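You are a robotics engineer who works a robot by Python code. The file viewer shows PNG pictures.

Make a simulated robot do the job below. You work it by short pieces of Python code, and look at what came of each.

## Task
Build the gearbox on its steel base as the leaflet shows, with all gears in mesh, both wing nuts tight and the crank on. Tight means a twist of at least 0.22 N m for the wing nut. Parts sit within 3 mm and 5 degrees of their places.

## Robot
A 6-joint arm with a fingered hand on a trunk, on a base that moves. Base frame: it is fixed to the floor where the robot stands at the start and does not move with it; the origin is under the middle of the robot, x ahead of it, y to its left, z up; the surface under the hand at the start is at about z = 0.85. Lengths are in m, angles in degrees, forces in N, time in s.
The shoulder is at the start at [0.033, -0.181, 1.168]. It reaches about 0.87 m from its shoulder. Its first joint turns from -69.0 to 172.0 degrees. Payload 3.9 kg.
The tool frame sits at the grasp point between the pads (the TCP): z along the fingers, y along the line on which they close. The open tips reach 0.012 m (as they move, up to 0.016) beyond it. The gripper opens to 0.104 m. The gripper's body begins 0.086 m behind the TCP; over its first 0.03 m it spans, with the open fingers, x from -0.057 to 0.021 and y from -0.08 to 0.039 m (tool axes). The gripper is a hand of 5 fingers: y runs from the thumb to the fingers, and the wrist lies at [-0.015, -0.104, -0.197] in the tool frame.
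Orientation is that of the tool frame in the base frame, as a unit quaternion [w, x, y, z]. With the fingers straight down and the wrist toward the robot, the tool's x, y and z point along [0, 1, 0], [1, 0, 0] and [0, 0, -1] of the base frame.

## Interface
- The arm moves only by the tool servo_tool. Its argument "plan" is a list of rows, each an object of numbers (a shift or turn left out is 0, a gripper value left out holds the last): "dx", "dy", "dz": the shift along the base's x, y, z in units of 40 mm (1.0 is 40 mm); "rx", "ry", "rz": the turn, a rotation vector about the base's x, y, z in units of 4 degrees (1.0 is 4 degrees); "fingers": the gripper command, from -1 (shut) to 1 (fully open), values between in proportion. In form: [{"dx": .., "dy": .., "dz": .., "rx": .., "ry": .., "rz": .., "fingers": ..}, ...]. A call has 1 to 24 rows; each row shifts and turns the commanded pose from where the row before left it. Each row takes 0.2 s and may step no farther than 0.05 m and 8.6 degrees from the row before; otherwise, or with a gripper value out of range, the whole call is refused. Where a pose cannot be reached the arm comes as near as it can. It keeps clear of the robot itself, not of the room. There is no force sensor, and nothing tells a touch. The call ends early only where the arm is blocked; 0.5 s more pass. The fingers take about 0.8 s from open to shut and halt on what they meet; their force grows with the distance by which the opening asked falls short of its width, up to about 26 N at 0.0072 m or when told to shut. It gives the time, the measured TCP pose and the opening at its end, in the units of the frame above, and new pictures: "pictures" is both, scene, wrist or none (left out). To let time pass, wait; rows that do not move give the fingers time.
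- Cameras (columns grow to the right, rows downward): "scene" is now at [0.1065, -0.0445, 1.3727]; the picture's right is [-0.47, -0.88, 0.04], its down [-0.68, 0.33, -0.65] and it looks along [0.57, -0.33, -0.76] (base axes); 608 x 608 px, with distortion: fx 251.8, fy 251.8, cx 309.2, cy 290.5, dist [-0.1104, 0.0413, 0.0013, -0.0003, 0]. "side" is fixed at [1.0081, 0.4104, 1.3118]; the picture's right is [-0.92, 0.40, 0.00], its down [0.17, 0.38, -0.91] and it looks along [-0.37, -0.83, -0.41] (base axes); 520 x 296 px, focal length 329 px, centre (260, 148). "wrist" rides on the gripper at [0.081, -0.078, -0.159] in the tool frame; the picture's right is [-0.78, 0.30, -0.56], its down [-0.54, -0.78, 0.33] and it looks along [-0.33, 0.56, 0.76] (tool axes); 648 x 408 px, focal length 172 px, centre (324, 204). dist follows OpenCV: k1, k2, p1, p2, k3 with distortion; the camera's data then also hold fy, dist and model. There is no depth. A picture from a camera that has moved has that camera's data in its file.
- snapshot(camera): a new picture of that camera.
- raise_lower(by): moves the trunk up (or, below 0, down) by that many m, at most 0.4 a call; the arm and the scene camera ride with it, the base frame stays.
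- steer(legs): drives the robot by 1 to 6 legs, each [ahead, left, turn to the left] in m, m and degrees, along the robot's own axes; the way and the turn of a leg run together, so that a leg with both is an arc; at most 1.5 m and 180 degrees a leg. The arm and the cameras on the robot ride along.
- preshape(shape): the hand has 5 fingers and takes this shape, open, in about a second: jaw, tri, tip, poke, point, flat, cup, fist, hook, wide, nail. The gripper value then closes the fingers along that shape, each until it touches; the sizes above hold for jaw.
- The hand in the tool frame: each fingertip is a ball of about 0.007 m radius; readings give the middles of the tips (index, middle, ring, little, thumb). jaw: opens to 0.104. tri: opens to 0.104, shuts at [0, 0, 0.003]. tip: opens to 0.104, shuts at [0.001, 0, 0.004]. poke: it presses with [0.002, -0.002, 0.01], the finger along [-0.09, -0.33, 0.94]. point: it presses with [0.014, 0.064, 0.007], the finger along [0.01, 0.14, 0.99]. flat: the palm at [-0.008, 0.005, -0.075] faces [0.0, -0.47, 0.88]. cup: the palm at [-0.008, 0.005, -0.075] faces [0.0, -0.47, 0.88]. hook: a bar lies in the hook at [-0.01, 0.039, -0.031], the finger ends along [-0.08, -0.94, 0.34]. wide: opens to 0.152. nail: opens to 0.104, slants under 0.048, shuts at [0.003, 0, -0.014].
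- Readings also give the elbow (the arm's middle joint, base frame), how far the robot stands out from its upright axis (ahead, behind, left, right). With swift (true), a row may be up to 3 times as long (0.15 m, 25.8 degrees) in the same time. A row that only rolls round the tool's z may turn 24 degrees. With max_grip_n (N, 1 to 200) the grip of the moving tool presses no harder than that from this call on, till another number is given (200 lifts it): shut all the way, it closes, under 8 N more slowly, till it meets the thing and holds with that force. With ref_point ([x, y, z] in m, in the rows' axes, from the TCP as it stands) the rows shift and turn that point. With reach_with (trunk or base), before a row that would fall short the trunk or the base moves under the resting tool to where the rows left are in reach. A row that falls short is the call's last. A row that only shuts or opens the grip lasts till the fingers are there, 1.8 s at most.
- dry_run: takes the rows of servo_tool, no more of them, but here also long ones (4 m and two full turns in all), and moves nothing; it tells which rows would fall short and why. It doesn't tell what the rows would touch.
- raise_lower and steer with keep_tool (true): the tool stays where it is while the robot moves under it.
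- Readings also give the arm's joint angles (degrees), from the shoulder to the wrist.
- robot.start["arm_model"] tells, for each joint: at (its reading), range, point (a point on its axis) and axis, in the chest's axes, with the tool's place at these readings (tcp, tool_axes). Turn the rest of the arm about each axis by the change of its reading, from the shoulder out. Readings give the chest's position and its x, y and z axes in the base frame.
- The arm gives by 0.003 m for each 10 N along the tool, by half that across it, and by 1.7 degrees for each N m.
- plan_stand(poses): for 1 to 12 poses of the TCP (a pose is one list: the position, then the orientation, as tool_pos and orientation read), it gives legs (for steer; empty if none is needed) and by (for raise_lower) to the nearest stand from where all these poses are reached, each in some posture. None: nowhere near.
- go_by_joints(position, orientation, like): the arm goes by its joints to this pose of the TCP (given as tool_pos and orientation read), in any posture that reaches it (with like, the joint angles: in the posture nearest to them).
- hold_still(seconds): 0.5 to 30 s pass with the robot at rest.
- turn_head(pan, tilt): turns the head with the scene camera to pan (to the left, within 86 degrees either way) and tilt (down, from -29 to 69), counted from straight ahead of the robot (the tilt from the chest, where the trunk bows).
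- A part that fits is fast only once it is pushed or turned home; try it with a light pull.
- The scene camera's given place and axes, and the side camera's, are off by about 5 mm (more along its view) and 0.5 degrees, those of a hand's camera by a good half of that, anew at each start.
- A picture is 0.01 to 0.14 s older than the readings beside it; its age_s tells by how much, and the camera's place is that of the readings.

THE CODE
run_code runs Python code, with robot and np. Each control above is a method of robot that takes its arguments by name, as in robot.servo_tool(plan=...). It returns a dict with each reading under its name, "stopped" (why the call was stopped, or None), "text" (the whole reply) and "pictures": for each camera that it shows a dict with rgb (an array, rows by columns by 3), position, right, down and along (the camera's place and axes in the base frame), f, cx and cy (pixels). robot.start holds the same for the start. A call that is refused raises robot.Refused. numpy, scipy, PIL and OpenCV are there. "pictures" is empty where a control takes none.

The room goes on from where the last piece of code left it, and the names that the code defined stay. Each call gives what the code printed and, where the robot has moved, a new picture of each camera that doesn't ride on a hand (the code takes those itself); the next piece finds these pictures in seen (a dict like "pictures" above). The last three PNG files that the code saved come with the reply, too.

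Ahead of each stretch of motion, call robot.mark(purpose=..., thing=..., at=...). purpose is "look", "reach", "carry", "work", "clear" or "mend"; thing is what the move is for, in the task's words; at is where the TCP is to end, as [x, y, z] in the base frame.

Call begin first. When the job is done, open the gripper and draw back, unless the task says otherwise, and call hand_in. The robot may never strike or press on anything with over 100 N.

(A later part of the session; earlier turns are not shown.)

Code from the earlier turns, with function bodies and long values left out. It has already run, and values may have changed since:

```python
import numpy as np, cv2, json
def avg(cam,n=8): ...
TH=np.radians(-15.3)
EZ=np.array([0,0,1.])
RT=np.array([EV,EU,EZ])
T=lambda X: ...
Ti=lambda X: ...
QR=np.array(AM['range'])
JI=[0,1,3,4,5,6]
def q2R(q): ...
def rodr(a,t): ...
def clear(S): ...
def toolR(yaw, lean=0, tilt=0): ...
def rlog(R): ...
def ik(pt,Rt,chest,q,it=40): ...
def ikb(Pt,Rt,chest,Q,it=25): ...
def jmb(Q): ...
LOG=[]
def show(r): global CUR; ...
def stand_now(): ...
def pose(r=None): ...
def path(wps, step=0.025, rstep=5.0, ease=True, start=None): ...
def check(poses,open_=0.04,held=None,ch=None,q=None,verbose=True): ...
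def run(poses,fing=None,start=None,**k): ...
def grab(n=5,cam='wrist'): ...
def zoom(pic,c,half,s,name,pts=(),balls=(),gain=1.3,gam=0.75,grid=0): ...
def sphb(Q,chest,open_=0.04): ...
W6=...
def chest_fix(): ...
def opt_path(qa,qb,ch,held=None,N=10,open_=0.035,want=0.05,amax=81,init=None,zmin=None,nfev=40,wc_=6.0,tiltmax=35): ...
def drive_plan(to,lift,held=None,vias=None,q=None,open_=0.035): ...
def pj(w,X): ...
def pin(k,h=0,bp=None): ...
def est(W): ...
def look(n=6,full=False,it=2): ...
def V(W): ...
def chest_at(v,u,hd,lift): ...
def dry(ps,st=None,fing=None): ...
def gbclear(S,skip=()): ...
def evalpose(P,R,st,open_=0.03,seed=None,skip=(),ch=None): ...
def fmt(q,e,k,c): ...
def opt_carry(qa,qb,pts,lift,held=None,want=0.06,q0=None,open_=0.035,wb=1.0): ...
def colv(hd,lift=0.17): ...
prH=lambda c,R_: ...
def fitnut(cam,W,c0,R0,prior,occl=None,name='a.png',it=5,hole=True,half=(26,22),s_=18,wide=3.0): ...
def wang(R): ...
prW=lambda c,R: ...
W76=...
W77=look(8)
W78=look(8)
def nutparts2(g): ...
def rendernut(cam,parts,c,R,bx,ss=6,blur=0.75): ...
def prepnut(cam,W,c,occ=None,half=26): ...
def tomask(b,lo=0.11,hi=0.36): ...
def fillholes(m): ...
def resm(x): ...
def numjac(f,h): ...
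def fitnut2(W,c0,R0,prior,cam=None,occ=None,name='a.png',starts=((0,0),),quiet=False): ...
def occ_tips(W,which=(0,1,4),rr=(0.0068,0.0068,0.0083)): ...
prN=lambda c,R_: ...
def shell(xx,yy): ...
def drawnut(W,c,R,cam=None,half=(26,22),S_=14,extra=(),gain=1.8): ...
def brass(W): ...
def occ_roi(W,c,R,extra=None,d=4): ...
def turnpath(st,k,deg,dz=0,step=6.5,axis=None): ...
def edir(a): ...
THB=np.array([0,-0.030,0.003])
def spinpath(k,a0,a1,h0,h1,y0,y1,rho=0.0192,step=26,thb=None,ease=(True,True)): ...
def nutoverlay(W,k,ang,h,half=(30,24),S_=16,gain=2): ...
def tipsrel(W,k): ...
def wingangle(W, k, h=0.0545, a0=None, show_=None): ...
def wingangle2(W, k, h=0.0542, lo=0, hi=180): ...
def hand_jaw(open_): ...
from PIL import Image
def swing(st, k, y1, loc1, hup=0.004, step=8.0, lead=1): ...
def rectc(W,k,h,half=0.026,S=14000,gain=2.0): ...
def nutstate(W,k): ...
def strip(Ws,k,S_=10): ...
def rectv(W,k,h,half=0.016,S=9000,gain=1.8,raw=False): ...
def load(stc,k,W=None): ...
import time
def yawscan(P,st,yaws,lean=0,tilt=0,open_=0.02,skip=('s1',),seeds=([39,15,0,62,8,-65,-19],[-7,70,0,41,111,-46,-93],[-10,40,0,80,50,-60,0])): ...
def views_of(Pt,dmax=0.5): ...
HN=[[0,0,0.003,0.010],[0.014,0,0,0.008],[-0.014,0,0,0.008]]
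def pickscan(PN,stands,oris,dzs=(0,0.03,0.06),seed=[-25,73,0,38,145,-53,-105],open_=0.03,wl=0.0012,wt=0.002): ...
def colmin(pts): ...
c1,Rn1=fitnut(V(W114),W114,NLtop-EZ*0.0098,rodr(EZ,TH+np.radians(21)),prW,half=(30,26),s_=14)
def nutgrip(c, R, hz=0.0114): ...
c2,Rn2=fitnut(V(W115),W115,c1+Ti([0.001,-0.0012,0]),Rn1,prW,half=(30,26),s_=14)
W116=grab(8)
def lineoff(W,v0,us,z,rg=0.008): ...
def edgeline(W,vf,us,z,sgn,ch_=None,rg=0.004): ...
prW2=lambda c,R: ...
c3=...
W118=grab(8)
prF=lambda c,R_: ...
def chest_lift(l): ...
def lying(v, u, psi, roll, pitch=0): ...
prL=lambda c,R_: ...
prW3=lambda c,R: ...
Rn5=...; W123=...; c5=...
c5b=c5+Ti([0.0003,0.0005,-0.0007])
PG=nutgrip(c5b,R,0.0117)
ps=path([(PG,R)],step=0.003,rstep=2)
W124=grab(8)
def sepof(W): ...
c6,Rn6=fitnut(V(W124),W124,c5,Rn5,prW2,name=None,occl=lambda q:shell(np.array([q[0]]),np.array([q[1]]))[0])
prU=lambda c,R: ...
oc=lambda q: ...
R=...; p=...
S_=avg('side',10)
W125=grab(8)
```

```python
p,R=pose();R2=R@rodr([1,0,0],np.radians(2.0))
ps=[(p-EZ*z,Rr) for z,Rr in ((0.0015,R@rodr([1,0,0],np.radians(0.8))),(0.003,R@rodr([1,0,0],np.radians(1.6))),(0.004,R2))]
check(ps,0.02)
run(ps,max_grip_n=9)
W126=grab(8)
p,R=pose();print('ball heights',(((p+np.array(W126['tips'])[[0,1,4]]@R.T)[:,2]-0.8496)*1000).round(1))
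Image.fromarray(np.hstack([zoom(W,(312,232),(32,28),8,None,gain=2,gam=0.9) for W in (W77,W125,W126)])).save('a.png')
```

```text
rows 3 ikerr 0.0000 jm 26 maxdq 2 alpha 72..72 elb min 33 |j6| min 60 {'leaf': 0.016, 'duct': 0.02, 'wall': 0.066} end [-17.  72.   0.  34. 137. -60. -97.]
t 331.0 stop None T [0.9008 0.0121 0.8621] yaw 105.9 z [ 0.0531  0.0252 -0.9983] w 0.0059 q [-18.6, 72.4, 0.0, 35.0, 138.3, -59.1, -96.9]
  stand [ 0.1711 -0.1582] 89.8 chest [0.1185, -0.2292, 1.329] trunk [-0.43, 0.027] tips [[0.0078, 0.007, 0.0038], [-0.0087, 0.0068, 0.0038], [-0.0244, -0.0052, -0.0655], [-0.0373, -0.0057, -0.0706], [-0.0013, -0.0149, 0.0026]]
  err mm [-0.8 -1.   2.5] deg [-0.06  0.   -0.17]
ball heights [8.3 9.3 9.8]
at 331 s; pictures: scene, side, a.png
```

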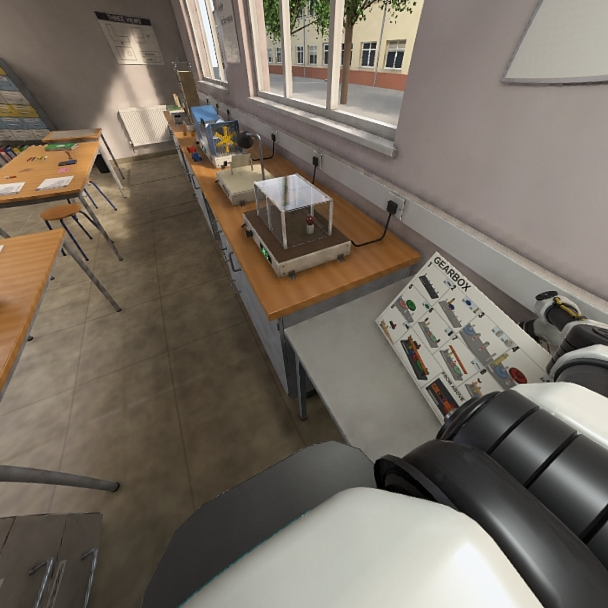

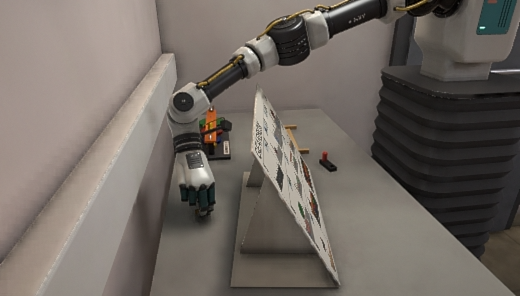

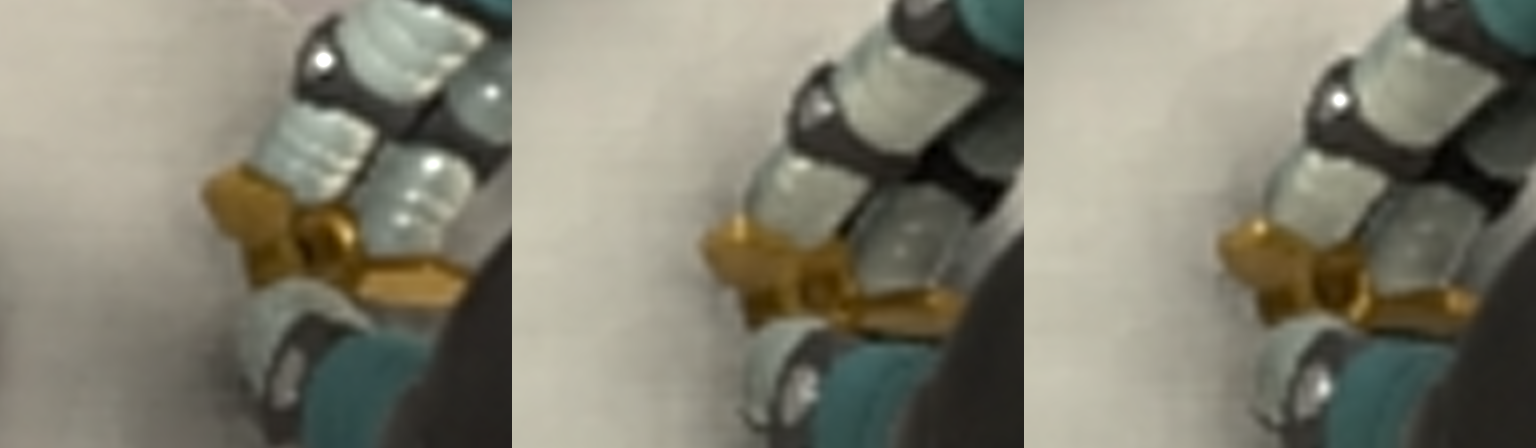

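```python
robot.mark(purpose='carry',thing='left wing nut',at=list(map(float,pin(1,0.072))))
p,R=pose()
ps=[(p+EZ*z,R) for z in (0.002,0.004,0.006,0.009,0.013,0.016)]
run(ps,start=(p,R),max_grip_n=9)
W127=grab(8)
prF=lambda c,R_:np.r_[((c+R_[:,2]*0.009)[2]-0.003)/0.001]
p,R=pose()
cH,RH=fitnut2(W127,np.array([0.0005,-0.003,0.012]),R.T@Rn6,prF,occ=occ_tips(W127),starts=((0,0),(8,0),(-8,0)))
Image.fromarray(np.hstack([zoom(W,(312,232),(32,28),8,None,gain=2,gam=0.9) for W in (W78,W126,W127)])).save('b.png')
```

```text
t 333.4 stop None T [0.899  0.0102 0.8711] yaw 105.8 z [ 0.0472  0.0318 -0.9984] w 0.0049 q [-27.7, 75.9, 0.0, 39.4, 148.4, -56.1, -98.1]
  stand [ 0.1712 -0.1581] 89.8 chest [0.1232, -0.2297, 1.3274] trunk [-0.43, 0.027] tips [[0.0084, 0.0068, 0.0043], [-0.0088, 0.0081, 0.004], [-0.0248, -0.004, -0.0663], [-0.0375, -0.0057, -0.0709], [-0.0013, -0.0149, 0.0026]]
  err mm [-1.8 -2.  -7. ] deg [ 0.38  0.35 -0.1 ]
nut [ 1.3 -3.  12.2] up [-5.2  4. ] wing 165.9 cost [np.float64(25.6), np.float64(25.5), np.float64(25.5)] sd [0.5 0.4 0.9] [1.2 1.1 0.5]
at 333 s; pictures: scene, side, a.png, b.png
```

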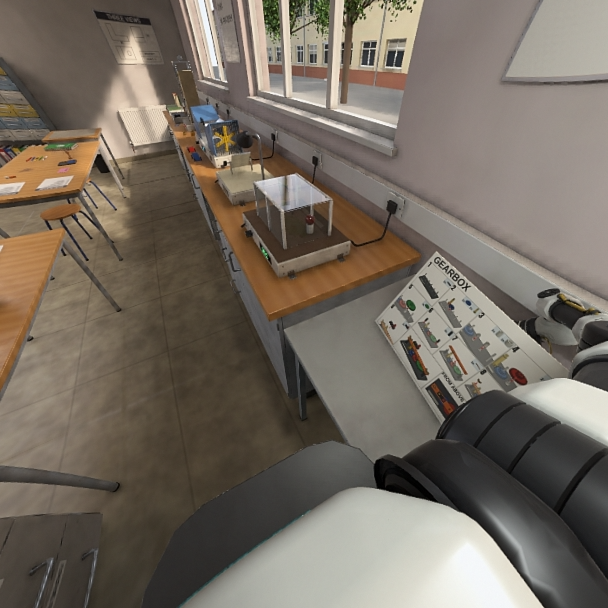

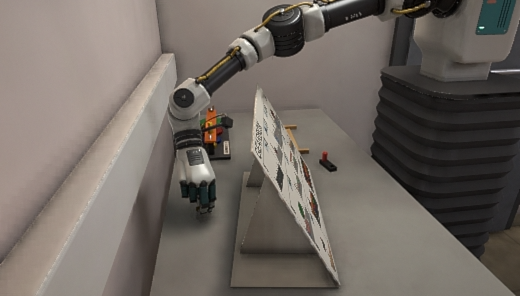

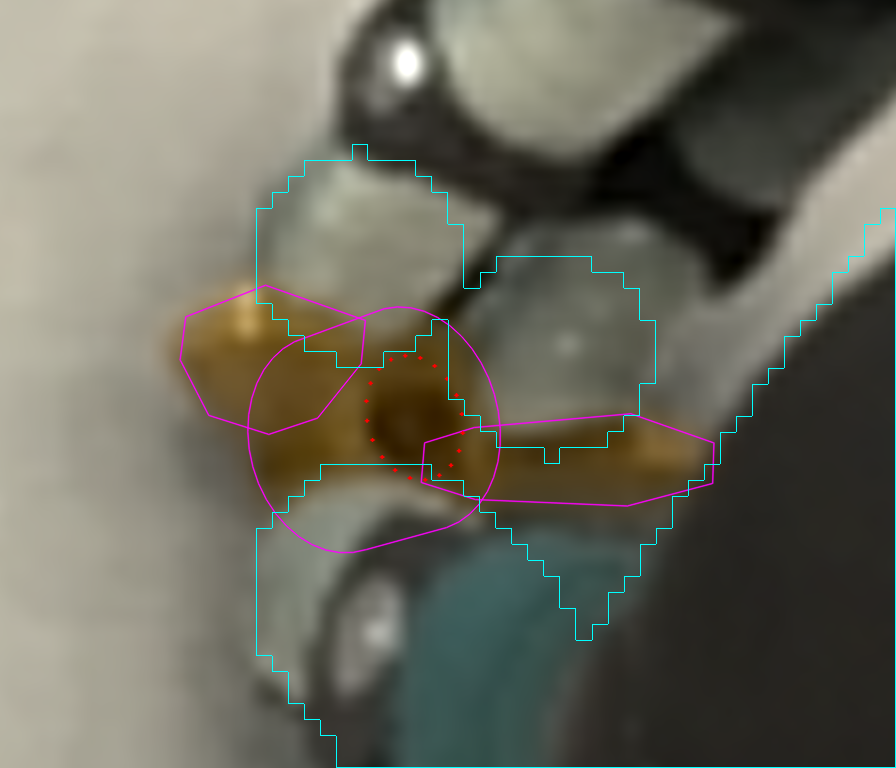

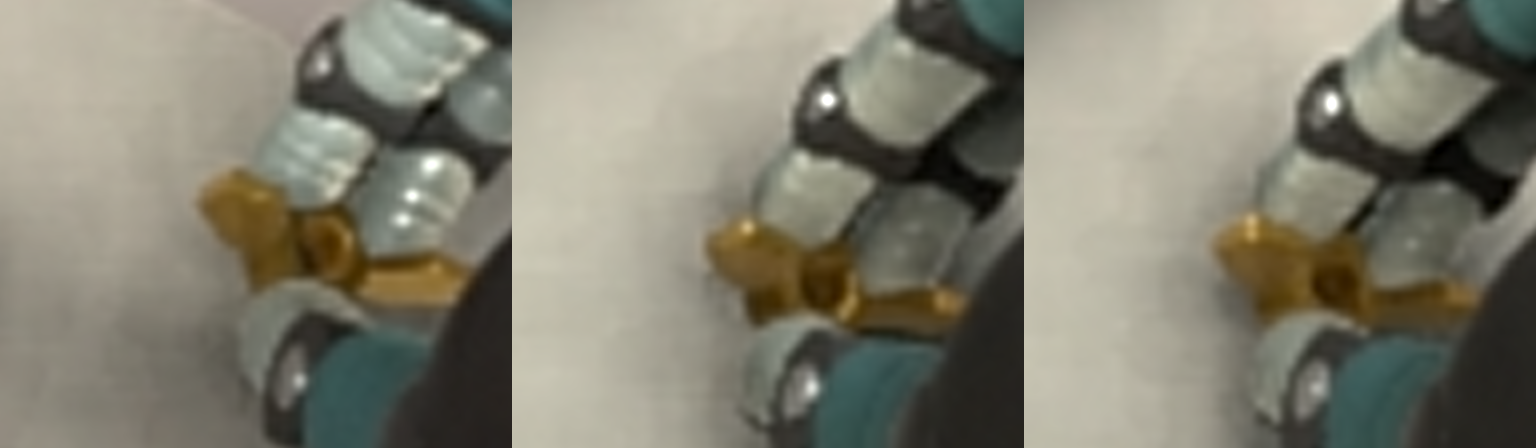

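```python
t0=time.time()
print(THB, T(pin(1)), T(pin(2)))
tests=[]
for y in (0,25,50):
    for h in (0.071,0.11):tests.append(('s1',pin(1,h),toolR(y,-3,1),0.015,('s1',)))
for a in range(0,360,60):
    R=toolR(15);tests.append(('circ',pin(1,0.068)+edir(a)*0.0185-R@THB,R,0.046,('s1',)))
for z in (0,0.06,0.12):tests.append(('crank',Ti([0.532,-0.160,0.863+z]),toolR(12),0.04,()))
for y in (-20,0,25,45):
    for h in (0.085,0.125):tests.append(('shaft',pin(2,h)-toolR(y)[:,0]*0.006,toolR(y),0.03,('shaft','s1')))
Pt=np.array([t[1] for t in tests]);Rt=np.array([t[2] for t in tests]);grp=np.array([t[0] for t in tests])
seedq=np.array([[30,40,0,75,25,-70,10] if t[0]!='crank' else [-20,10,0,125,-10,-70,20] for t in tests],float)
def standtest(st,verbose=False):
    ch=chest_at(*st);Q,e=ikb(Pt,Rt,ch,seedq,22);S=sphb(Q,ch,0.04)[0];c=np.min(list(clear(S).values()),0)
    m=np.c_[(Q[:,1]+6),(83-Q[:,1]),(Q[:,3]-18),(-15-Q[:,5]),jmb(Q)-4,(c-0.008)*1000,np.where(e<1e-3,99,-e*1000)]
    nm=['a-','a+','elb','j6','jm','clr','reach'];o={}
    for g in ('s1','circ','crank','shaft'):
        mm=m[grp==g].min(0);o[g]=(mm.min(),nm[mm.argmin()])
    if verbose:
        for t,q,cc,ee in zip(tests,Q,c,e):print(t[0],T(t[1]).round(3),q[JI].round(),round(cc*1000),round(ee,4))
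    return o
out=[]
for h in (15,22,28,34,40,46,52):
    for u in np.arange(-0.22,0.06,0.035):
        for l in (0.175,0.13,0.09,0.05):
            st=(0.135 if h>=28 else 0.373-0.016-colv(h),u,h,l);o=standtest(st);out.append((min(v[0] for v in o.values()),st,o))
out.sort(key=lambda r:-r[0])
for r in out[:16]:print('%.0f'%r[0],np.round(r[1],3),{k:'%.0f%s'%v for k,v in r[2].items()})
print(time.time()-t0)
```

```text
[ 0.    -0.03   0.003] [ 0.8763 -0.2891  0.863 ] [ 0.8749 -0.3394  0.863 ]
-1 [ 0.135 -0.115 34.     0.175] {'s1': '10clr', 'circ': '25clr', 'crank': '-1jm', 'shaft': '31a+'}
-1 [ 0.135 -0.08  28.     0.175] {'s1': '7clr', 'circ': '10elb', 'crank': '-1jm', 'shaft': '-1reach'}
-3 [ 0.135 -0.15  40.     0.175] {'s1': '14clr', 'circ': '25clr', 'crank': '-3a-', 'shaft': '21a+'}
-4 [ 0.135 -0.08  34.     0.175] {'s1': '9clr', 'circ': '25clr', 'crank': '-4jm', 'shaft': '25elb'}
-4 [ 0.135 -0.115 40.     0.175] {'s1': '14clr', 'circ': '25clr', 'crank': '-4jm', 'shaft': '16a+'}
-4 [ 0.135 -0.185 46.     0.175] {'s1': '21clr', 'circ': '25clr', 'crank': '-4a-', 'shaft': '5a+'}
-9 [ 0.135 -0.115 28.     0.175] {'s1': '8clr', 'circ': '14elb', 'crank': '-9a-', 'shaft': '20elb'}
-9 [ 0.141 -0.08  22.     0.13 ] {'s1': '7clr', 'circ': '18elb', 'crank': '-9a-', 'shaft': '18elb'}
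-12 [ 0.135 -0.115 28.     0.13 ] {'s1': '8clr', 'circ': '25clr', 'crank': '-12a-', 'shaft': '31jm'}
-12 [ 0.135 -0.15  34.     0.175] {'s1': '10clr', 'circ': '25clr', 'crank': '-12a-', 'shaft': '35jm'}
-13 [ 0.135 -0.22  46.     0.175] {'s1': '19clr', 'circ': '25clr', 'crank': '-13a-', 'shaft': '16a+'}
-13 [ 0.135 -0.185 40.     0.175] {'s1': '14clr', 'circ': '25clr', 'crank': '-13a-', 'shaft': '27a+'}
-13 [ 0.135 -0.115 28.     0.09 ] {'s1': '8clr', 'circ': '25clr', 'crank': '-13reach', 'shaft': '25jm'}
-14 [ 0.135 -0.15  34.     0.13 ] {'s1': '10clr', 'circ': '25clr', 'crank': '-14a-', 'shaft': '28jm'}
-15 [ 0.149 -0.045 15.     0.09 ] {'s1': '7clr', 'circ': '17elb', 'crank': '-15reach', 'shaft': '1elb'}
-15 [ 0.135 -0.15  40.     0.13 ] {'s1': '15clr', 'circ': '25clr', 'crank': '-15reach', 'shaft': '12a+'}
6.563749074935913
at 333 s; pictures: none, as the robot has not moved
```

```python
standtest((0.135,-0.13,38,0.175),True);print(QR)
for st in [(0.135,-0.13,38,0.175),(0.135,-0.16,43,0.175),(0.135,-0.10,35,0.175)]:
    ch=chest_at(*st);print(st)
    for o_ in [(12,0,0),(18,0,0),(12,0,-6),(12,0,6),(12,6,0),(12,-6,0)]:
        s=[];q=np.array([-20,10,0,125,-10,-70,20.])
        for dz in (0,0.03,0.07):
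            q,e=ik(Ti([0.532,-0.160,0.863+dz]),toolR(*o_),ch,q);c=clear(sphb(q[None],ch,0.04)[0]);s.append('%s%s L%.0f'%(q[JI].round().astype(int).tolist(),' E%.3f'%e if e>0.0005 else '',c['leaf'][0]*1000))
        print('  ',o_,' | '.join(s))
```

```text
s1 [ 0.876 -0.289  0.934] [ 19.  38.  72.  16. -64.  30.] 20 0.0
s1 [ 0.876 -0.289  0.973] [ 19.  41.  78.  19. -70.  31.] 30 0.0
s1 [ 0.876 -0.289  0.934] [ 17.  44.  72.  39. -58.   0.] 46 0.0
s1 [ 0.876 -0.289  0.973] [ 17.  48.  77.  41. -63.   3.] 48 0.0
s1 [ 0.876 -0.289  0.934] [ 24.  47.  62.  60. -63. -37.] 75 0.0
s1 [ 0.876 -0.289  0.973] [ 23.  50.  68.  61. -66. -32.] 75 0.0
circ [ 0.924 -0.281  0.934] [ 33.  39.  53.  31. -55.   1.] 38 0.0
circ [ 0.915 -0.265  0.934] [ 30.  38.  58.  29. -57.   5.] 40 0.0
circ [ 0.896 -0.265  0.934] [ 24.  39.  66.  29. -58.   9.] 33 0.0
circ [ 0.887 -0.281  0.934] [ 20.  42.  70.  32. -58.  11.] 37 0.0
circ [ 0.896 -0.297  0.934] [ 22.  43.  66.  35. -56.   8.] 55 0.0
circ [ 0.915 -0.297  0.934] [ 28.  41.  58.  34. -55.   3.] 48 0.0
crank [ 0.532 -0.16   0.863] [-26.  -3. 123. -19. -64.  27.] 29 0.0
crank [ 0.532 -0.16   0.923] [-23.  -4. 133. -18. -76.  23.] 57 0.0
crank [ 0.532 -0.16   0.983] [-17.  -5. 142. -18. -89.  17.] 86 0.0
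shaft [ 0.873 -0.345  0.948] [ 14.  44.  74.  14. -69.  52.] 53 0.0
shaft [ 0.873 -0.345  0.988] [ 15.  47.  80.  17. -74.  53.] 62 0.0
shaft [ 0.875 -0.345  0.948] [ 10.  50.  76.  30. -59.  33.] 73 0.0
shaft [ 0.875 -0.345  0.988] [  9.  54.  81.  33. -63.  35.] 78 0.0
shaft [ 0.877 -0.345  0.948] [ 12.  54.  71.  54. -53.  -3.] 78 0.0
shaft [ 0.877 -0.345  0.988] [ 10.  59.  76.  57. -56.   1.] 75 0.0
shaft [ 0.879 -0.344  0.948] [ 22.  54.  58.  70. -61. -37.] 71 0.0
shaft [ 0.879 -0.344  0.988] [ 21.  58.  64.  71. -64. -32.] 71 0.0
[[ -66.  170.]
 [ -23.  147.]
 [   0.    0.]
 [   2.  144.]
 [-164.  164.]
 [-115.  115.]
 [-172.  172.]]
(0.135, -0.13, 38, 0.175)
   (12, 0, 0) [-26, -3, 123, -19, -64, 27] L29 | [-25, -3, 128, -18, -69, 25] L43 | [-22, -4, 135, -18, -78, 22] L61
   (18, 0, 0) [-26, 0, 124, -13, -63, 23] L28 | [-26, 0, 129, -13, -69, 21] L42 | [-24, 0, 136, -12, -77, 19] L61
   (12, 0, -6) [-29, -5, 122, -24, -54, 30] L31 | [-28, -6, 127, -23, -59, 26] L46 | [-26, -7, 134, -22, -67, 21] L64
   (12, 0, 6) [-22, 0, 123, -14, -73, 27] L26 | [-21, 0, 128, -14, -79, 25] L40 | [-18, 0, 134, -13, -87, 23] L59
   (12, 6, 0) [-28, 3, 124, -11, -61, 32] L28 | [-27, 3, 130, -10, -67, 31] L42 | [-26, 3, 136, -10, -75, 30] L61
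   (12, -6, 0) [-24, -8, 121, -27, -65, 23] L29 | [-22, -9, 126, -26, -70, 20] L43 | [-20, -10, 132, -26, -78, 15] L62
(0.135, -0.16, 43, 0.175)
   (12, 0, 0) [-26, -4, 122, -23, -64, 32] L29 | [-25, -5, 128, -22, -70, 29] L43 | [-22, -6, 134, -22, -78, 25] L61
   (18, 0, 0) [-27, -2, 123, -17, -63, 27] L28 | [-26, -2, 129, -17, -69, 25] L42 | [-24, -2, 135, -16, -77, 22] L61
   (12, 0, -6) [-29, -7, 121, -29, -54, 35] L31 | [-28, -8, 127, -27, -60, 30] L46 | [-26, -10, 134, -27, -67, 25] L64
   (12, 0, 6) [-22, -1, 122, -17, -73, 31] L26 | [-21, -2, 128, -17, -79, 29] L40 | [-18, -2, 134, -17, -88, 27] L59
   (12, 6, 0) [-28, 1, 124, -15, -61, 37] L28 | [-28, 1, 129, -15, -67, 35] L42 | [-26, 1, 136, -14, -76, 33] L61
   (12, -6, 0) [-23, -9, 120, -30, -66, 28] L29 | [-22, -10, 125, -30, -71, 24] L43 | [-20, -12, 131, -30, -78, 19] L62
(0.135, -0.1, 35, 0.175)
   (12, 0, 0) [-27, 1, 124, -15, -63, 27] L29 | [-26, 2, 129, -14, -69, 25] L43 | [-24, 2, 136, -13, -77, 23] L61
   (18, 0, 0) [-28, 5, 125, -9, -62, 22] L28 | [-27, 5, 130, -8, -68, 22] L42 | [-26, 6, 137, -7, -76, 21] L61
   (12, 0, -6) [-30, -1, 123, -20, -53, 29] L31 | [-30, -1, 128, -18, -59, 26] L46 | [-28, -1, 135, -17, -67, 23] L64
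   (12, 0, 6) [-23, 4, 124, -10, -72, 26] L26 | [-22, 4, 129, -9, -78, 25] L40 | [-20, 5, 135, -8, -87, 24] L59
   (12, 6, 0) [-29, 7, 125, -7, -60, 32] L28 | [-29, 8, 130, -6, -66, 32] L42 | [-28, 10, 137, -5, -74, 33] L61
   (12, -6, 0) [-25, -4, 122, -23, -64, 22] L29 | [-24, -5, 127, -22, -70, 19] L43 | [-22, -5, 134, -22, -78, 15] L62
at 333 s; pictures: none, as the robot has not moved
```

```python
show(robot.raise_lower(by=0.017));LIFT=0.175
t0=time.time()
SR=(0.134,-0.105,36.5,0.175);chR=chest_at(*SR)
vias=[(0.145,-0.14,72),(0.129,-0.12,52)]
pts=[stand_now()]+vias+[SR[:3]];print(colmin(pts))
qs1,e=ik(pin(1,0.115),toolR(52,-3,1),chR,[23,50,0,68,61,-66,-32]);print(qs1.round())
for wb,q0 in ((0.6,[0,78,0,55,118,-56,-80]),(1.0,[20,70,0,62,100,-60,-60])):
    qc2=opt_carry([-10,80,0,53,125,-53,-92],qs1,pts,0.175,HN,want=0.045,q0=q0,wb=wb,open_=0.015)
print(time.time()-t0)
```

```text
t 334.4 stop None T [0.8986 0.0111 0.8875] yaw 105.8 z [ 0.0472  0.0318 -0.9984] w 0.0049 q [-26.5, 75.3, 0.0, 38.9, 147.0, -56.4, -97.9]
  stand [ 0.1711 -0.1582] 89.8 chest [0.1213, -0.2306, 1.3472] trunk [-0.447, 0.01] tips [[0.0084, 0.0068, 0.0043], [-0.0088, 0.0081, 0.004], [-0.0248, -0.004, -0.0663], [-0.0375, -0.0057, -0.0709], [-0.0013, -0.0149, 0.0026]]
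[0.019 0.023 0.016]
[ 27.  50.   0.  64.  63. -68. -39.]
carry [  1.  77.   0.  56. 109. -64. -82.] clr [37. 46. 53. 46. 42. 40. 39. 40. 45. 53. 65. 72. 72. 72. 72. 72.] TCP start [0.881 0.171 1.001] end [ 0.822 -0.477  1.001]
carry [ 23.  70.   0.  62.  99. -60. -62.] clr [38. 35. 37. 55. 70. 60. 49. 41. 37. 36. 39. 42. 46. 52. 60. 70.] TCP start [0.834 0.313 1.107] end [ 0.908 -0.355  1.107]
4.184190988540649
at 334 s; pictures: scene, side
```

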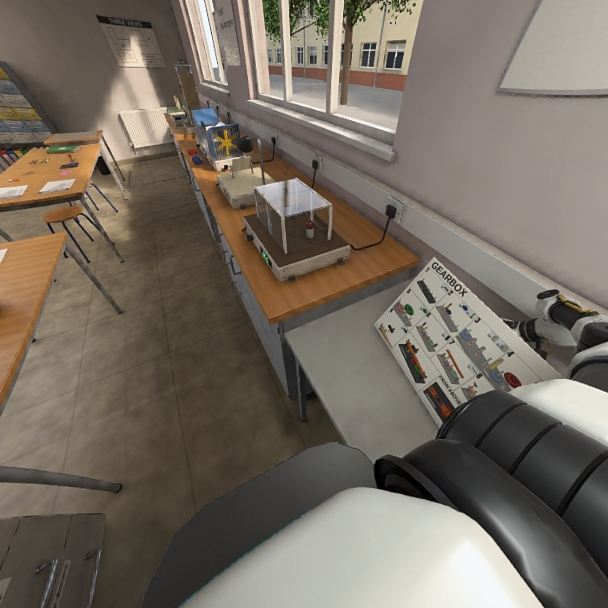

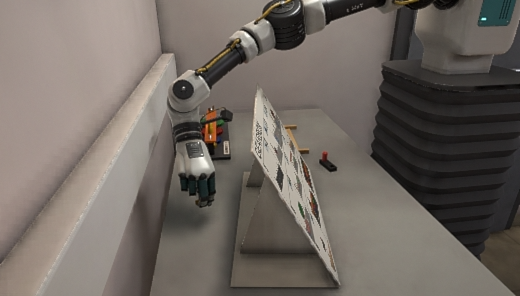

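```python
qc2=np.array([1,77,0,56,109,-64,-82.]);ch=chest_fix()
Q,wps=opt_path(CUR['joint angles'],qc2,ch,HN,N=5,open_=0.015,want=0.045,zmin=0.865)
print(Q.round());print([T(w[0]).round(3).tolist() for w in wps])
ps=path(wps,step=0.025,rstep=4)
Qc,e,c=check(ps,0.015,HN)
if c>0.02 and dry(ps):
    run(ps,max_grip_n=9)
    legs=drive_plan(SR[:3],0.175,HN,vias,open_=0.015)
    W128=grab(6)
    Image.fromarray(np.hstack([zoom(W,(312,232),(32,28),8,None,gain=2,gam=0.9) for W in (W127,W128)])).save('a.png')
```

```text
path clr [25. 32. 37. 42. 39. 35. 34.]
[[-26.  75.   0.  39. 147. -56. -98.]
 [-25.  77.   0.  46. 139. -55. -98.]
 [-22.  79.   0.  51. 132. -55. -98.]
 [-18.  79.   0.  53. 126. -57. -96.]
 [-12.  79.   0.  54. 120. -60. -93.]
 [ -6.  78.   0.  55. 115. -62. -88.]
 [  1.  77.   0.  56. 109. -64. -82.]]
[[0.89, 0.043, 0.897], [0.885, 0.071, 0.912], [0.884, 0.096, 0.93], [0.883, 0.12, 0.952], [0.883, 0.144, 0.974], [0.88, 0.171, 0.996]]
rows 13 ikerr 0.0000 jm 19 maxdq 4 alpha 75..79 elb min 39 |j6| min 55 {'leaf': 0.033, 'duct': 0.025, 'wall': 0.071} end [  1.  77.   0.  56. 109. -64. -82.]
dry: every row is in reach
t 338.3 stop None T [0.8798 0.1741 0.9963] yaw 125.5 z [ 0.2039  0.0669 -0.9767] w 0.0047 q [-0.2, 77.6, 0.0, 56.9, 109.6, -63.0, -81.7]
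  stand [ 0.1712 -0.1581] 89.8 chest [0.1213, -0.2295, 1.3454] trunk [-0.447, 0.01] tips [[0.0084, 0.0068, 0.0043], [-0.0088, 0.0081, 0.004], [-0.0248, -0.004, -0.0663], [-0.0375, -0.0057, -0.0709], [-0.0013, -0.0149, 0.0026]]
  err mm [-0.2  3.5  0.7] deg [-0.02 -0.16  0.1 ]
drive [  0.014   0.029 -17.8  ] arm clr 0.035 column clr 0.018 end TCP [ 0.92  -0.042  1.   ]
drive [  0.01    0.024 -20.   ] arm clr 0.040 column clr 0.023 end TCP [ 0.891 -0.293  1.   ]
drive [  0.014   0.007 -15.5  ] arm clr 0.066 column clr 0.016 end TCP [ 0.822 -0.475  1.   ]
at 338 s; pictures: scene, side, a.png
```

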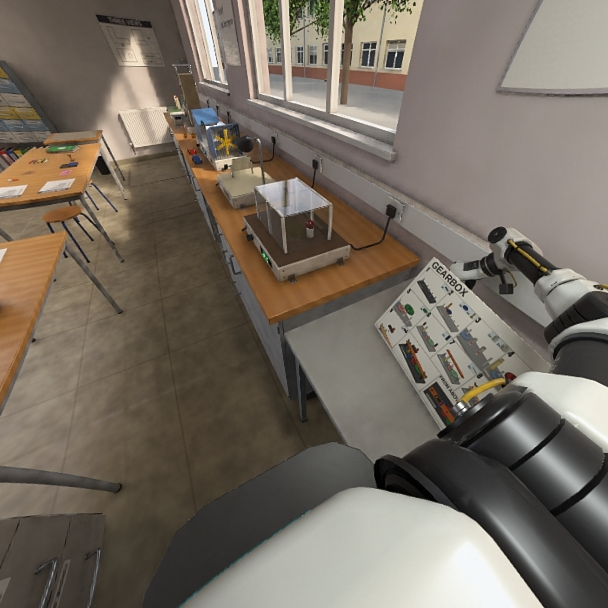

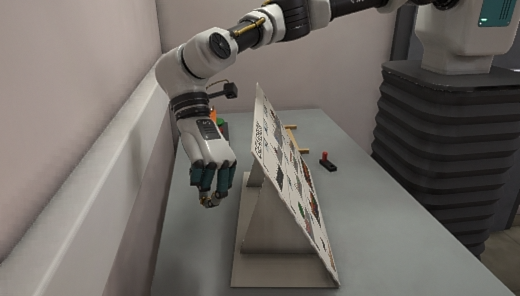

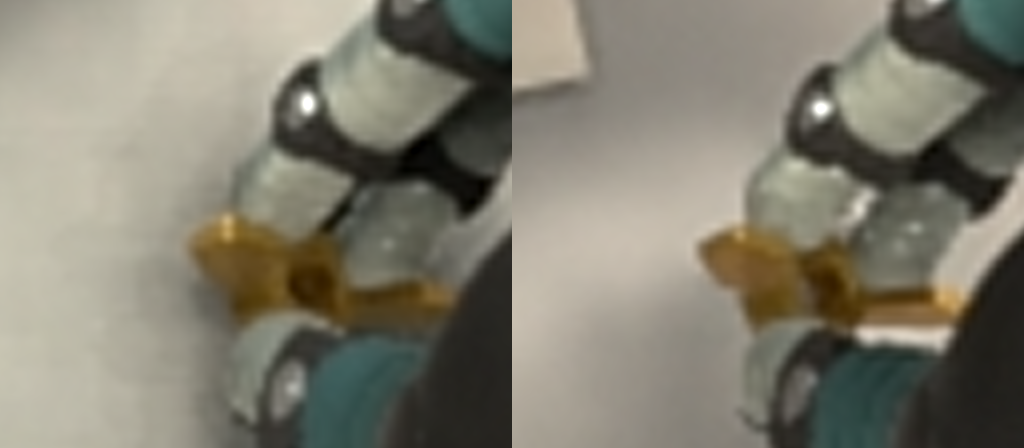

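```python
r=show(robot.steer(legs=legs));print(stand_now())
W129=look(8)
Image.fromarray(W129['rgb']).resize((1296,816),Image.BICUBIC).save('b.png')
p,R=est(W129);print('corr',((T(p)-T(W129['tp']))*1000).round(1),np.degrees(RT@rlog(R@W129['tR'].T)).round(2))
cH,RH=fitnut2(W128,cH,RH,prF,occ=occ_tips(W128),starts=((0,0),(8,0),(-8,0)),name=None)
cH,RH=fitnut2(W129,cH,RH,prF,occ=occ_tips(W129),starts=((0,0),(8,0),(-8,0)))
```

```text
t 341.9 stop None T [ 0.8192 -0.4844  0.9951] yaw 71.3 z [ 0.1717 -0.1277 -0.9768] w 0.0046 q [0.3, 77.4, 0.0, 56.6, 109.4, -63.4, -81.8]
  stand [ 0.137  -0.1061] 35.7 chest [0.077, -0.1532, 1.346] trunk [-0.449, 0.008] tips [[0.0084, 0.0068, 0.0043], [-0.0088, 0.0081, 0.004], [-0.0248, -0.004, -0.0663], [-0.0375, -0.0057, -0.0709], [-0.0013, -0.0149, 0.0026]]
(np.float64(0.13695684468166094), np.float64(-0.10612201795500972), np.float64(35.7))
corr [-0.4  0.6  0.6] [0.11 0.03 0.09]
nut [ 0.8 -2.4 12.4] up [-5.2 -1.1] wing 164.7 cost [np.float64(21.8), np.float64(21.8), np.float64(21.7)] sd [0.5 0.4 0.9] [1.1 1.2 0.4]
nut [14.  -9.9  2. ] up [-13.8  25.7] wing 179.5 cost [np.float64(3958.4), np.float64(3966.9), np.float64(4075.1)] sd [0.4 0.4 0.8] [1.8 0.9 0.7]
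at 342 s; pictures: scene, side, b.png, a.png
```

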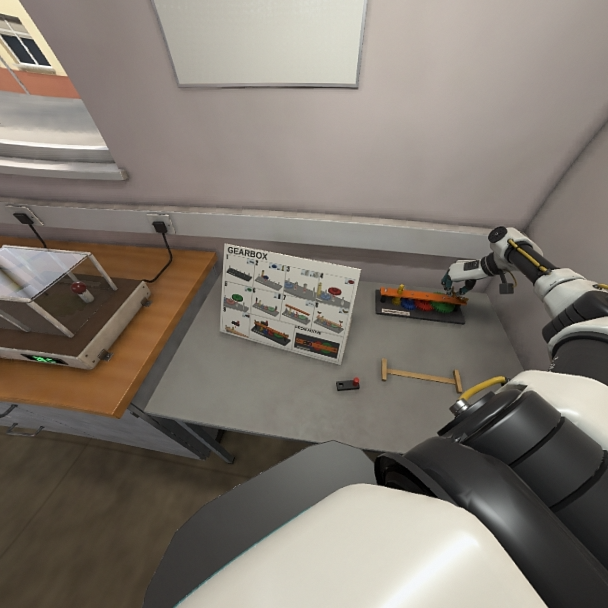

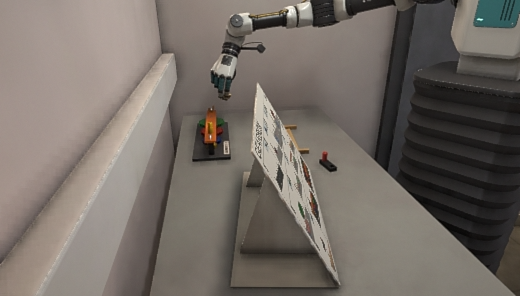

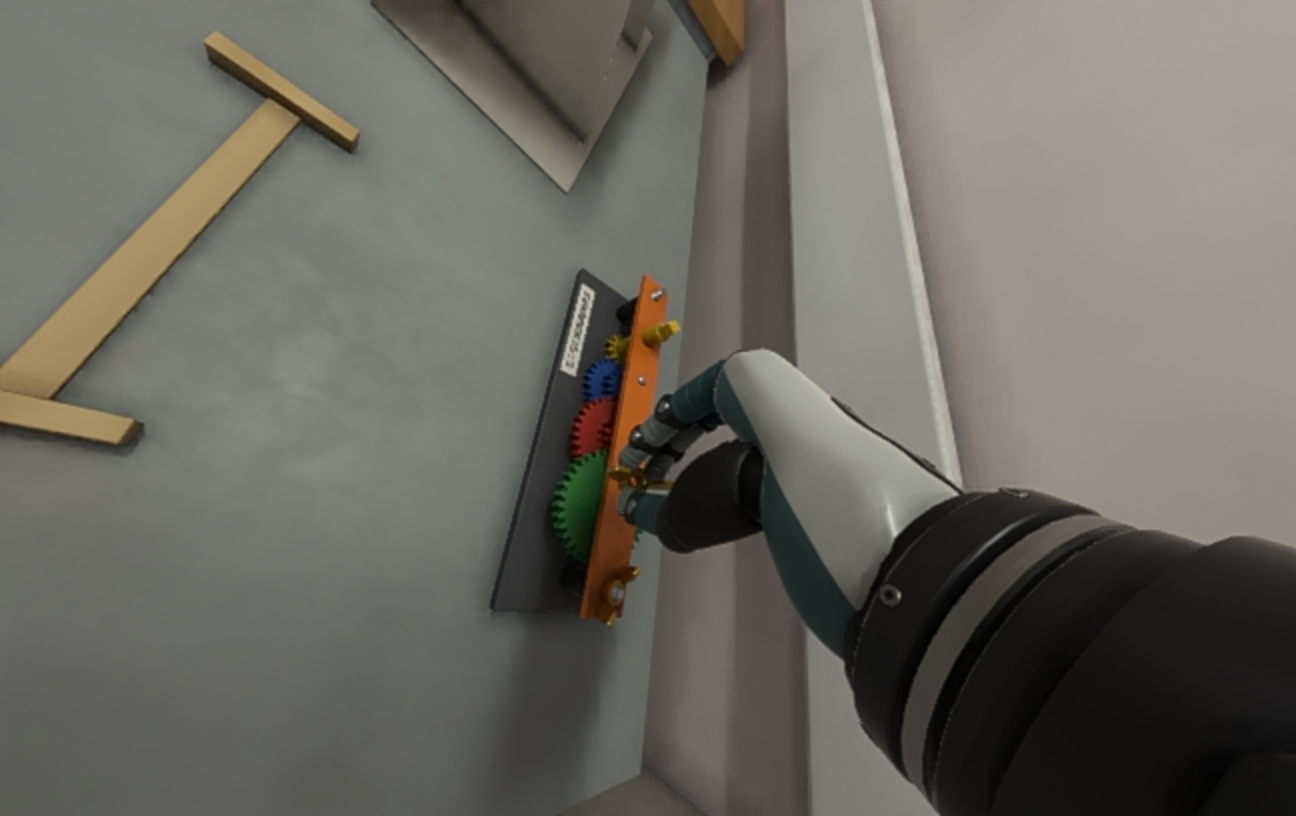

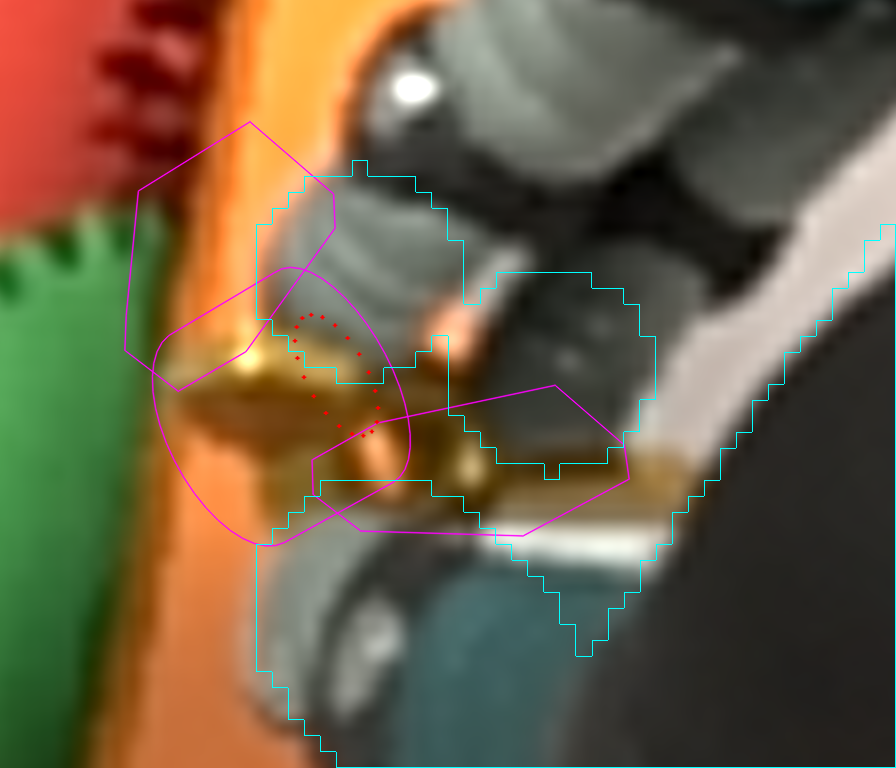

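```python
for l in LOG:
    if 224<l['time']<246:
        R=q2R(l['orientation']);y=RT@R[:,1]
        print(l['time'],((T(l['tool_pos'])-T(pin(6)))*1000).round(1),'yaw %.0f'%np.degrees(np.arctan2(y[1],y[0])),(RT@R[:,2]).round(3),l['width'])
cH,RH=fitnut2(W128,np.array([0.0008,-0.0024,0.0124]),rodr([0,0,1],np.radians(165))@rodr([1,0,0],np.pi),prF,occ=occ_tips(W128),name=None)
Image.fromarray(np.hstack([zoom(W,(315,240),(22,18),11,None,gain=2,gam=0.9) for W in (W127,W128,W129)])).save('a.png')
def nutpose(k,h,yaw,cH,RH):
    # tool pose with the nut upright, its foot at height h on stud k
    up=RH[:,2];R0=toolR(yaw);a=R0@up;ax=np.cross(a,EZ);R=rodr(ax/np.linalg.norm(ax),np.arcsin(np.linalg.norm(ax)))@R0
    return pin(k,h)-R@cH,R
ch=chest_fix()
for y in (70,65,60,55,30,5,0,-5,-10):
    P,R=nutpose(1,0.0595,y,cH,RH);print(y,fmt(*evalpose(P,R,(0,0,36),0.012,[20,45,0,70,40,-60,0],('s1',),ch)))
```

```text
224.3 [-1.2 -0.1 87.2] yaw 50 [ 0.007  0.05  -0.999] 0.0115
225.4 [ 0.6 -3.2 82.6] yaw 50 [-0.025 -0.001 -1.   ] 0.0114
226.8 [-0.7 -2.8 74.7] yaw 50 [-0.025 -0.001 -1.   ] 0.0114
228.7 [-0.4 -2.8 72. ] yaw 50 [-0.025 -0.001 -1.   ] 0.0113
229.6 [ 0.2 -2.8 70.4] yaw 50 [-0.012 -0.008 -1.   ] 0.0134
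234.4 [ 0.7  1.3 69.4] yaw -82 [ 0.005  0.017 -1.   ] 0.0126
235.0 [ 0.2  1.9 71.5] yaw -82 [ 0.     0.018 -1.   ] 0.0125
243.8 [ 33.3 -31.4  78.5] yaw -25 [-0.001  0.002 -1.   ] 0.0435
245.9 [ 20.9 -27.6  69.9] yaw -25 [ 0.007  0.004 -1.   ] 0.0447
nut [ 0.8 -2.5 12.2] up [-5.1 -1.2] wing 164.7 cost [np.float64(21.7)] sd [0.5 0.4 0.9] [1.1 1.2 0.4]
70 [41, 44, 42, 64, -74, -71] shaft 14
65 [36, 45, 49, 64, -71, -63] shaft 15
60 [32, 46, 54, 63, -68, -55] shaft 16
55 [29, 46, 58, 61, -66, -47] shaft 18
30 [21, 44, 69, 42, -59, -11] shaft 26
5 [21, 38, 70, 19, -63, 20] leaf 19
0 [22, 37, 70, 15, -65, 25] leaf 12
-5 [23, 36, 69, 11, -66, 30] leaf 4
-10 [24, 35, 68, 7, -68, 35] leaf -3
at 342 s; pictures: a.png
```

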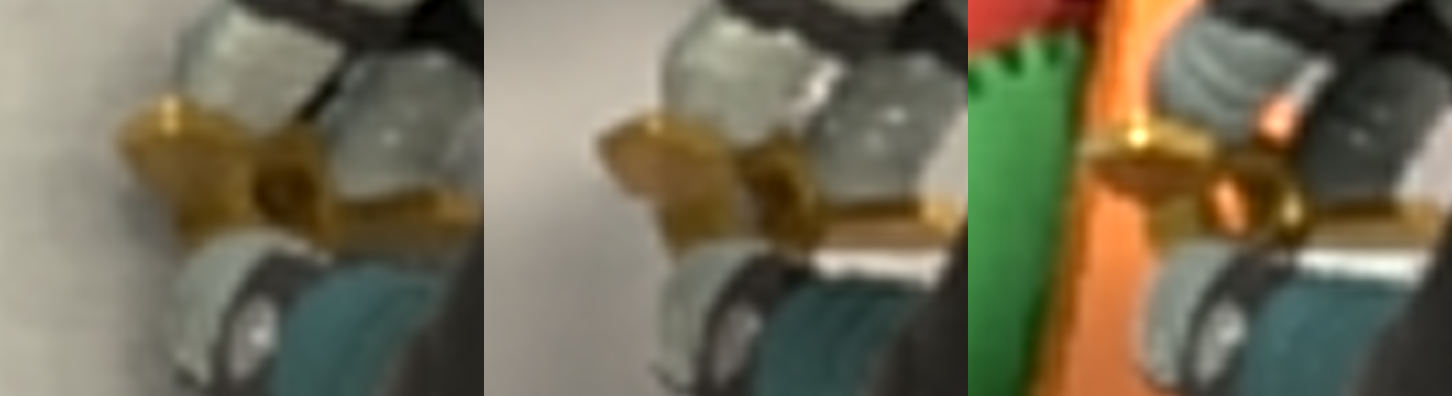

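```python
RH=rodr([1,0,0],np.radians(-3))@RH if False else RH
P,R=nutpose(1,0.096,70,cH,RH)
robot.mark(purpose='carry',thing='left wing nut',at=list(map(float,nutpose(1,0.0595,70,cH,RH)[0])))
st=est(W129)
ps=path([(Ti([0.862,-0.345,0.992]),R),(P,R)],step=[0.03,0.02],rstep=4,start=st)
Qc,e,c=check(ps,0.012,HN)
S=sphb(Qc,chest_fix(),0.012)[0];print({k:round(v.min()*1000) for k,v in gbclear(S).items()})
if c>0.02 and dry(ps,st):
    run(ps,start=st,max_grip_n=9)
    W130=look(8)
    cH,RH=fitnut2(W130,cH,RH,prF,occ=occ_tips(W130),starts=((0,0),(8,0),(-8,0)))
    Image.fromarray(zoom(W130,(300,235),(60,45),9,None,gain=2,gam=0.9)).save('b.png')
```

```text
rows 11 ikerr 0.0000 jm 37 maxdq 7 alpha 47..75 elb min 51 |j6| min 65 {'duct': 0.073} end [ 38.  47.   0.  51.  65. -77. -65.]
{'shaft': 21, 'p3': 66, 'p4': 70, 'p5': 80, 's1': 30, 's6': 99, 'green': 83, 'red': 93}
dry: every row is in reach
t 345.3 stop None T [ 0.8774 -0.2868  0.9719] yaw 69.9 z [ 0.0777 -0.0552 -0.9954] w 0.0046 q [37.9, 47.2, 0.0, 51.1, 65.2, -77.1, -65.0]
  stand [ 0.137  -0.1061] 35.7 chest [0.0783, -0.1517, 1.3457] trunk [-0.449, 0.008] tips [[0.0084, 0.0068, 0.0043], [-0.0088, 0.0081, 0.004], [-0.0248, -0.004, -0.0663], [-0.0375, -0.0057, -0.0709], [-0.0013, -0.0149, 0.0026]]
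  err mm [ 0.4 -0.3  0.7] deg [-0.29 -0.02 -0.02]
nut [ 16.5 -19.   -4.3] up [ 8.  16.4] wing 161.1 cost [np.float64(1862.3), np.float64(1851.4), np.float64(1849.8)] sd [0.3 0.3 0.7] [0.8 0.9 0.5]
at 345 s; pictures: scene, side, a.png, b.png
```

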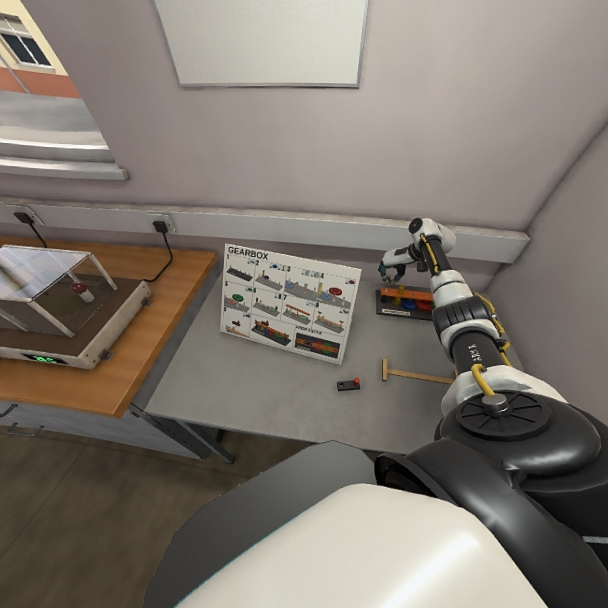

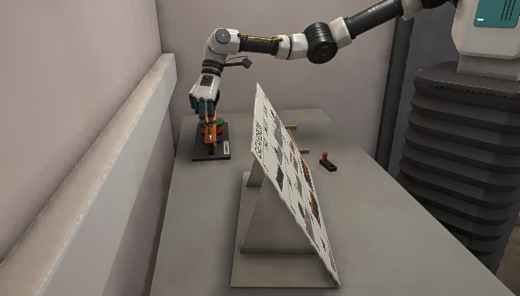

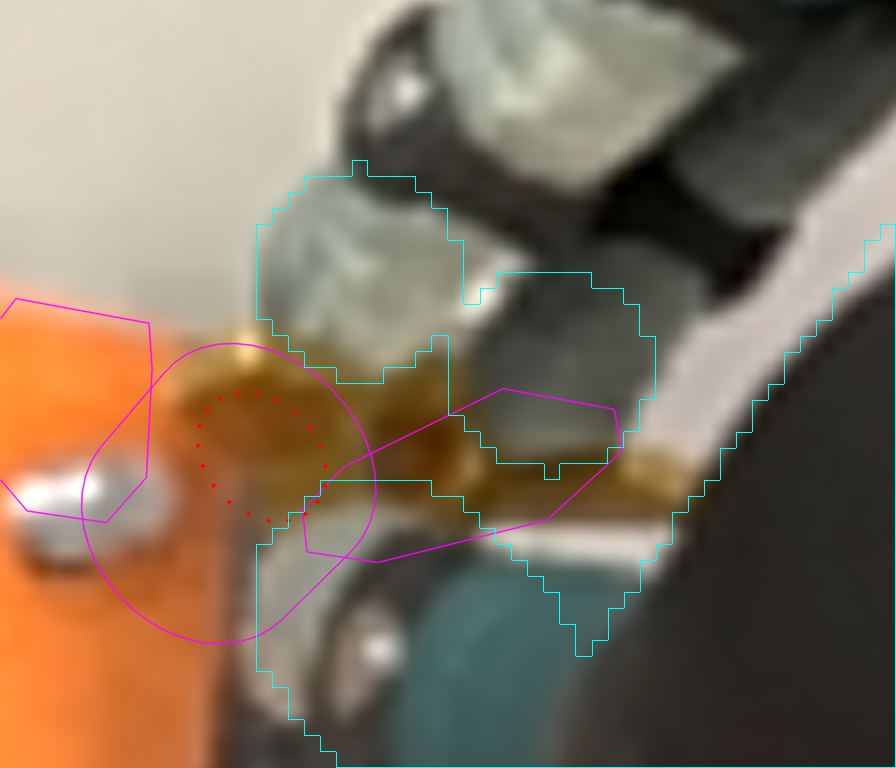

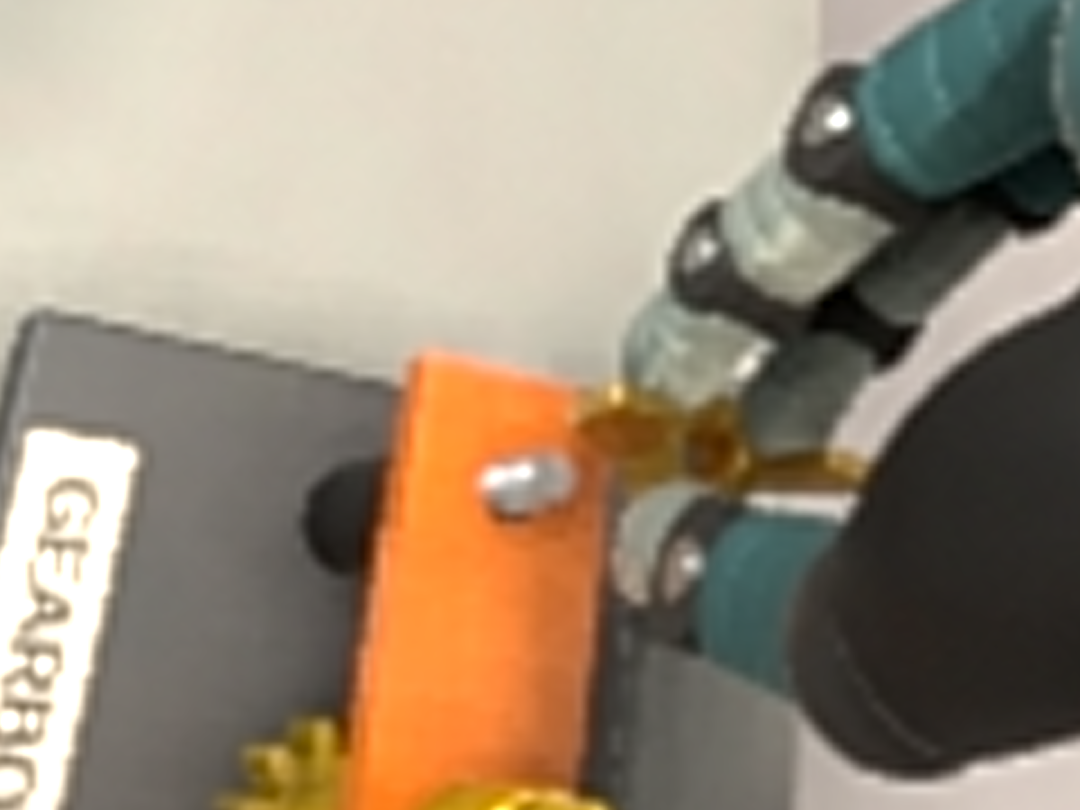

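```python
cH,RH=fitnut2(W128,np.array([0.0008,-0.0024,0.0124]),rodr([0,0,1],np.radians(165))@rodr([1,0,0],np.pi),prF,occ=occ_tips(W128),name=None)
cH0,RH0=cH.copy(),RH.copy()
def occ_plate(W,k=1):
    f0=occ_tips(W);w=V(W)
    a=(pin(6)-pin(1));a/=np.linalg.norm(a);b=np.cross(EZ,a)
    poly=pj(w,np.array([pin(1,h)+a*x+b*y for h in (0.054,0.046) for x,y in ((-0.019,-0.018),(-0.019,0.018),(0.10,0.018),(0.10,-0.018))]))
    m=np.zeros((408,648),np.uint8);cv2.fillConvexPoly(m,cv2.convexHull(poly.round().astype(np.int32)),1);m=cv2.dilate(m,np.ones((3,3),np.uint8))
    return lambda xx,yy:np.maximum(f0(xx,yy),m[yy,xx]*1.0)
c_,R_=fitnut2(W130,cH0,RH0,prF,occ=occ_plate(W130),starts=((0,0),(8,0),(-8,0)),name='b.png')
Image.fromarray(np.hstack([drawnut(W128,cH0,RH0,half=(20,16),S_=16,gain=2),drawnut(W130,cH0,RH0,half=(20,16),S_=16,gain=2)])).save('a.png')
```

```text
nut [ 0.8 -2.5 12.2] up [-5.1 -1.2] wing 164.7 cost [np.float64(21.7)] sd [0.5 0.4 0.9] [1.1 1.2 0.4]
nut [ 2.4 -3.5 11.8] up [-9.8  0.7] wing 163.3 cost [np.float64(37.6), np.float64(37.5), np.float64(37.6)] sd [0.9 0.5 1. ] [2.4 5.1 1.8]
at 345 s; pictures: b.png, a.png
```

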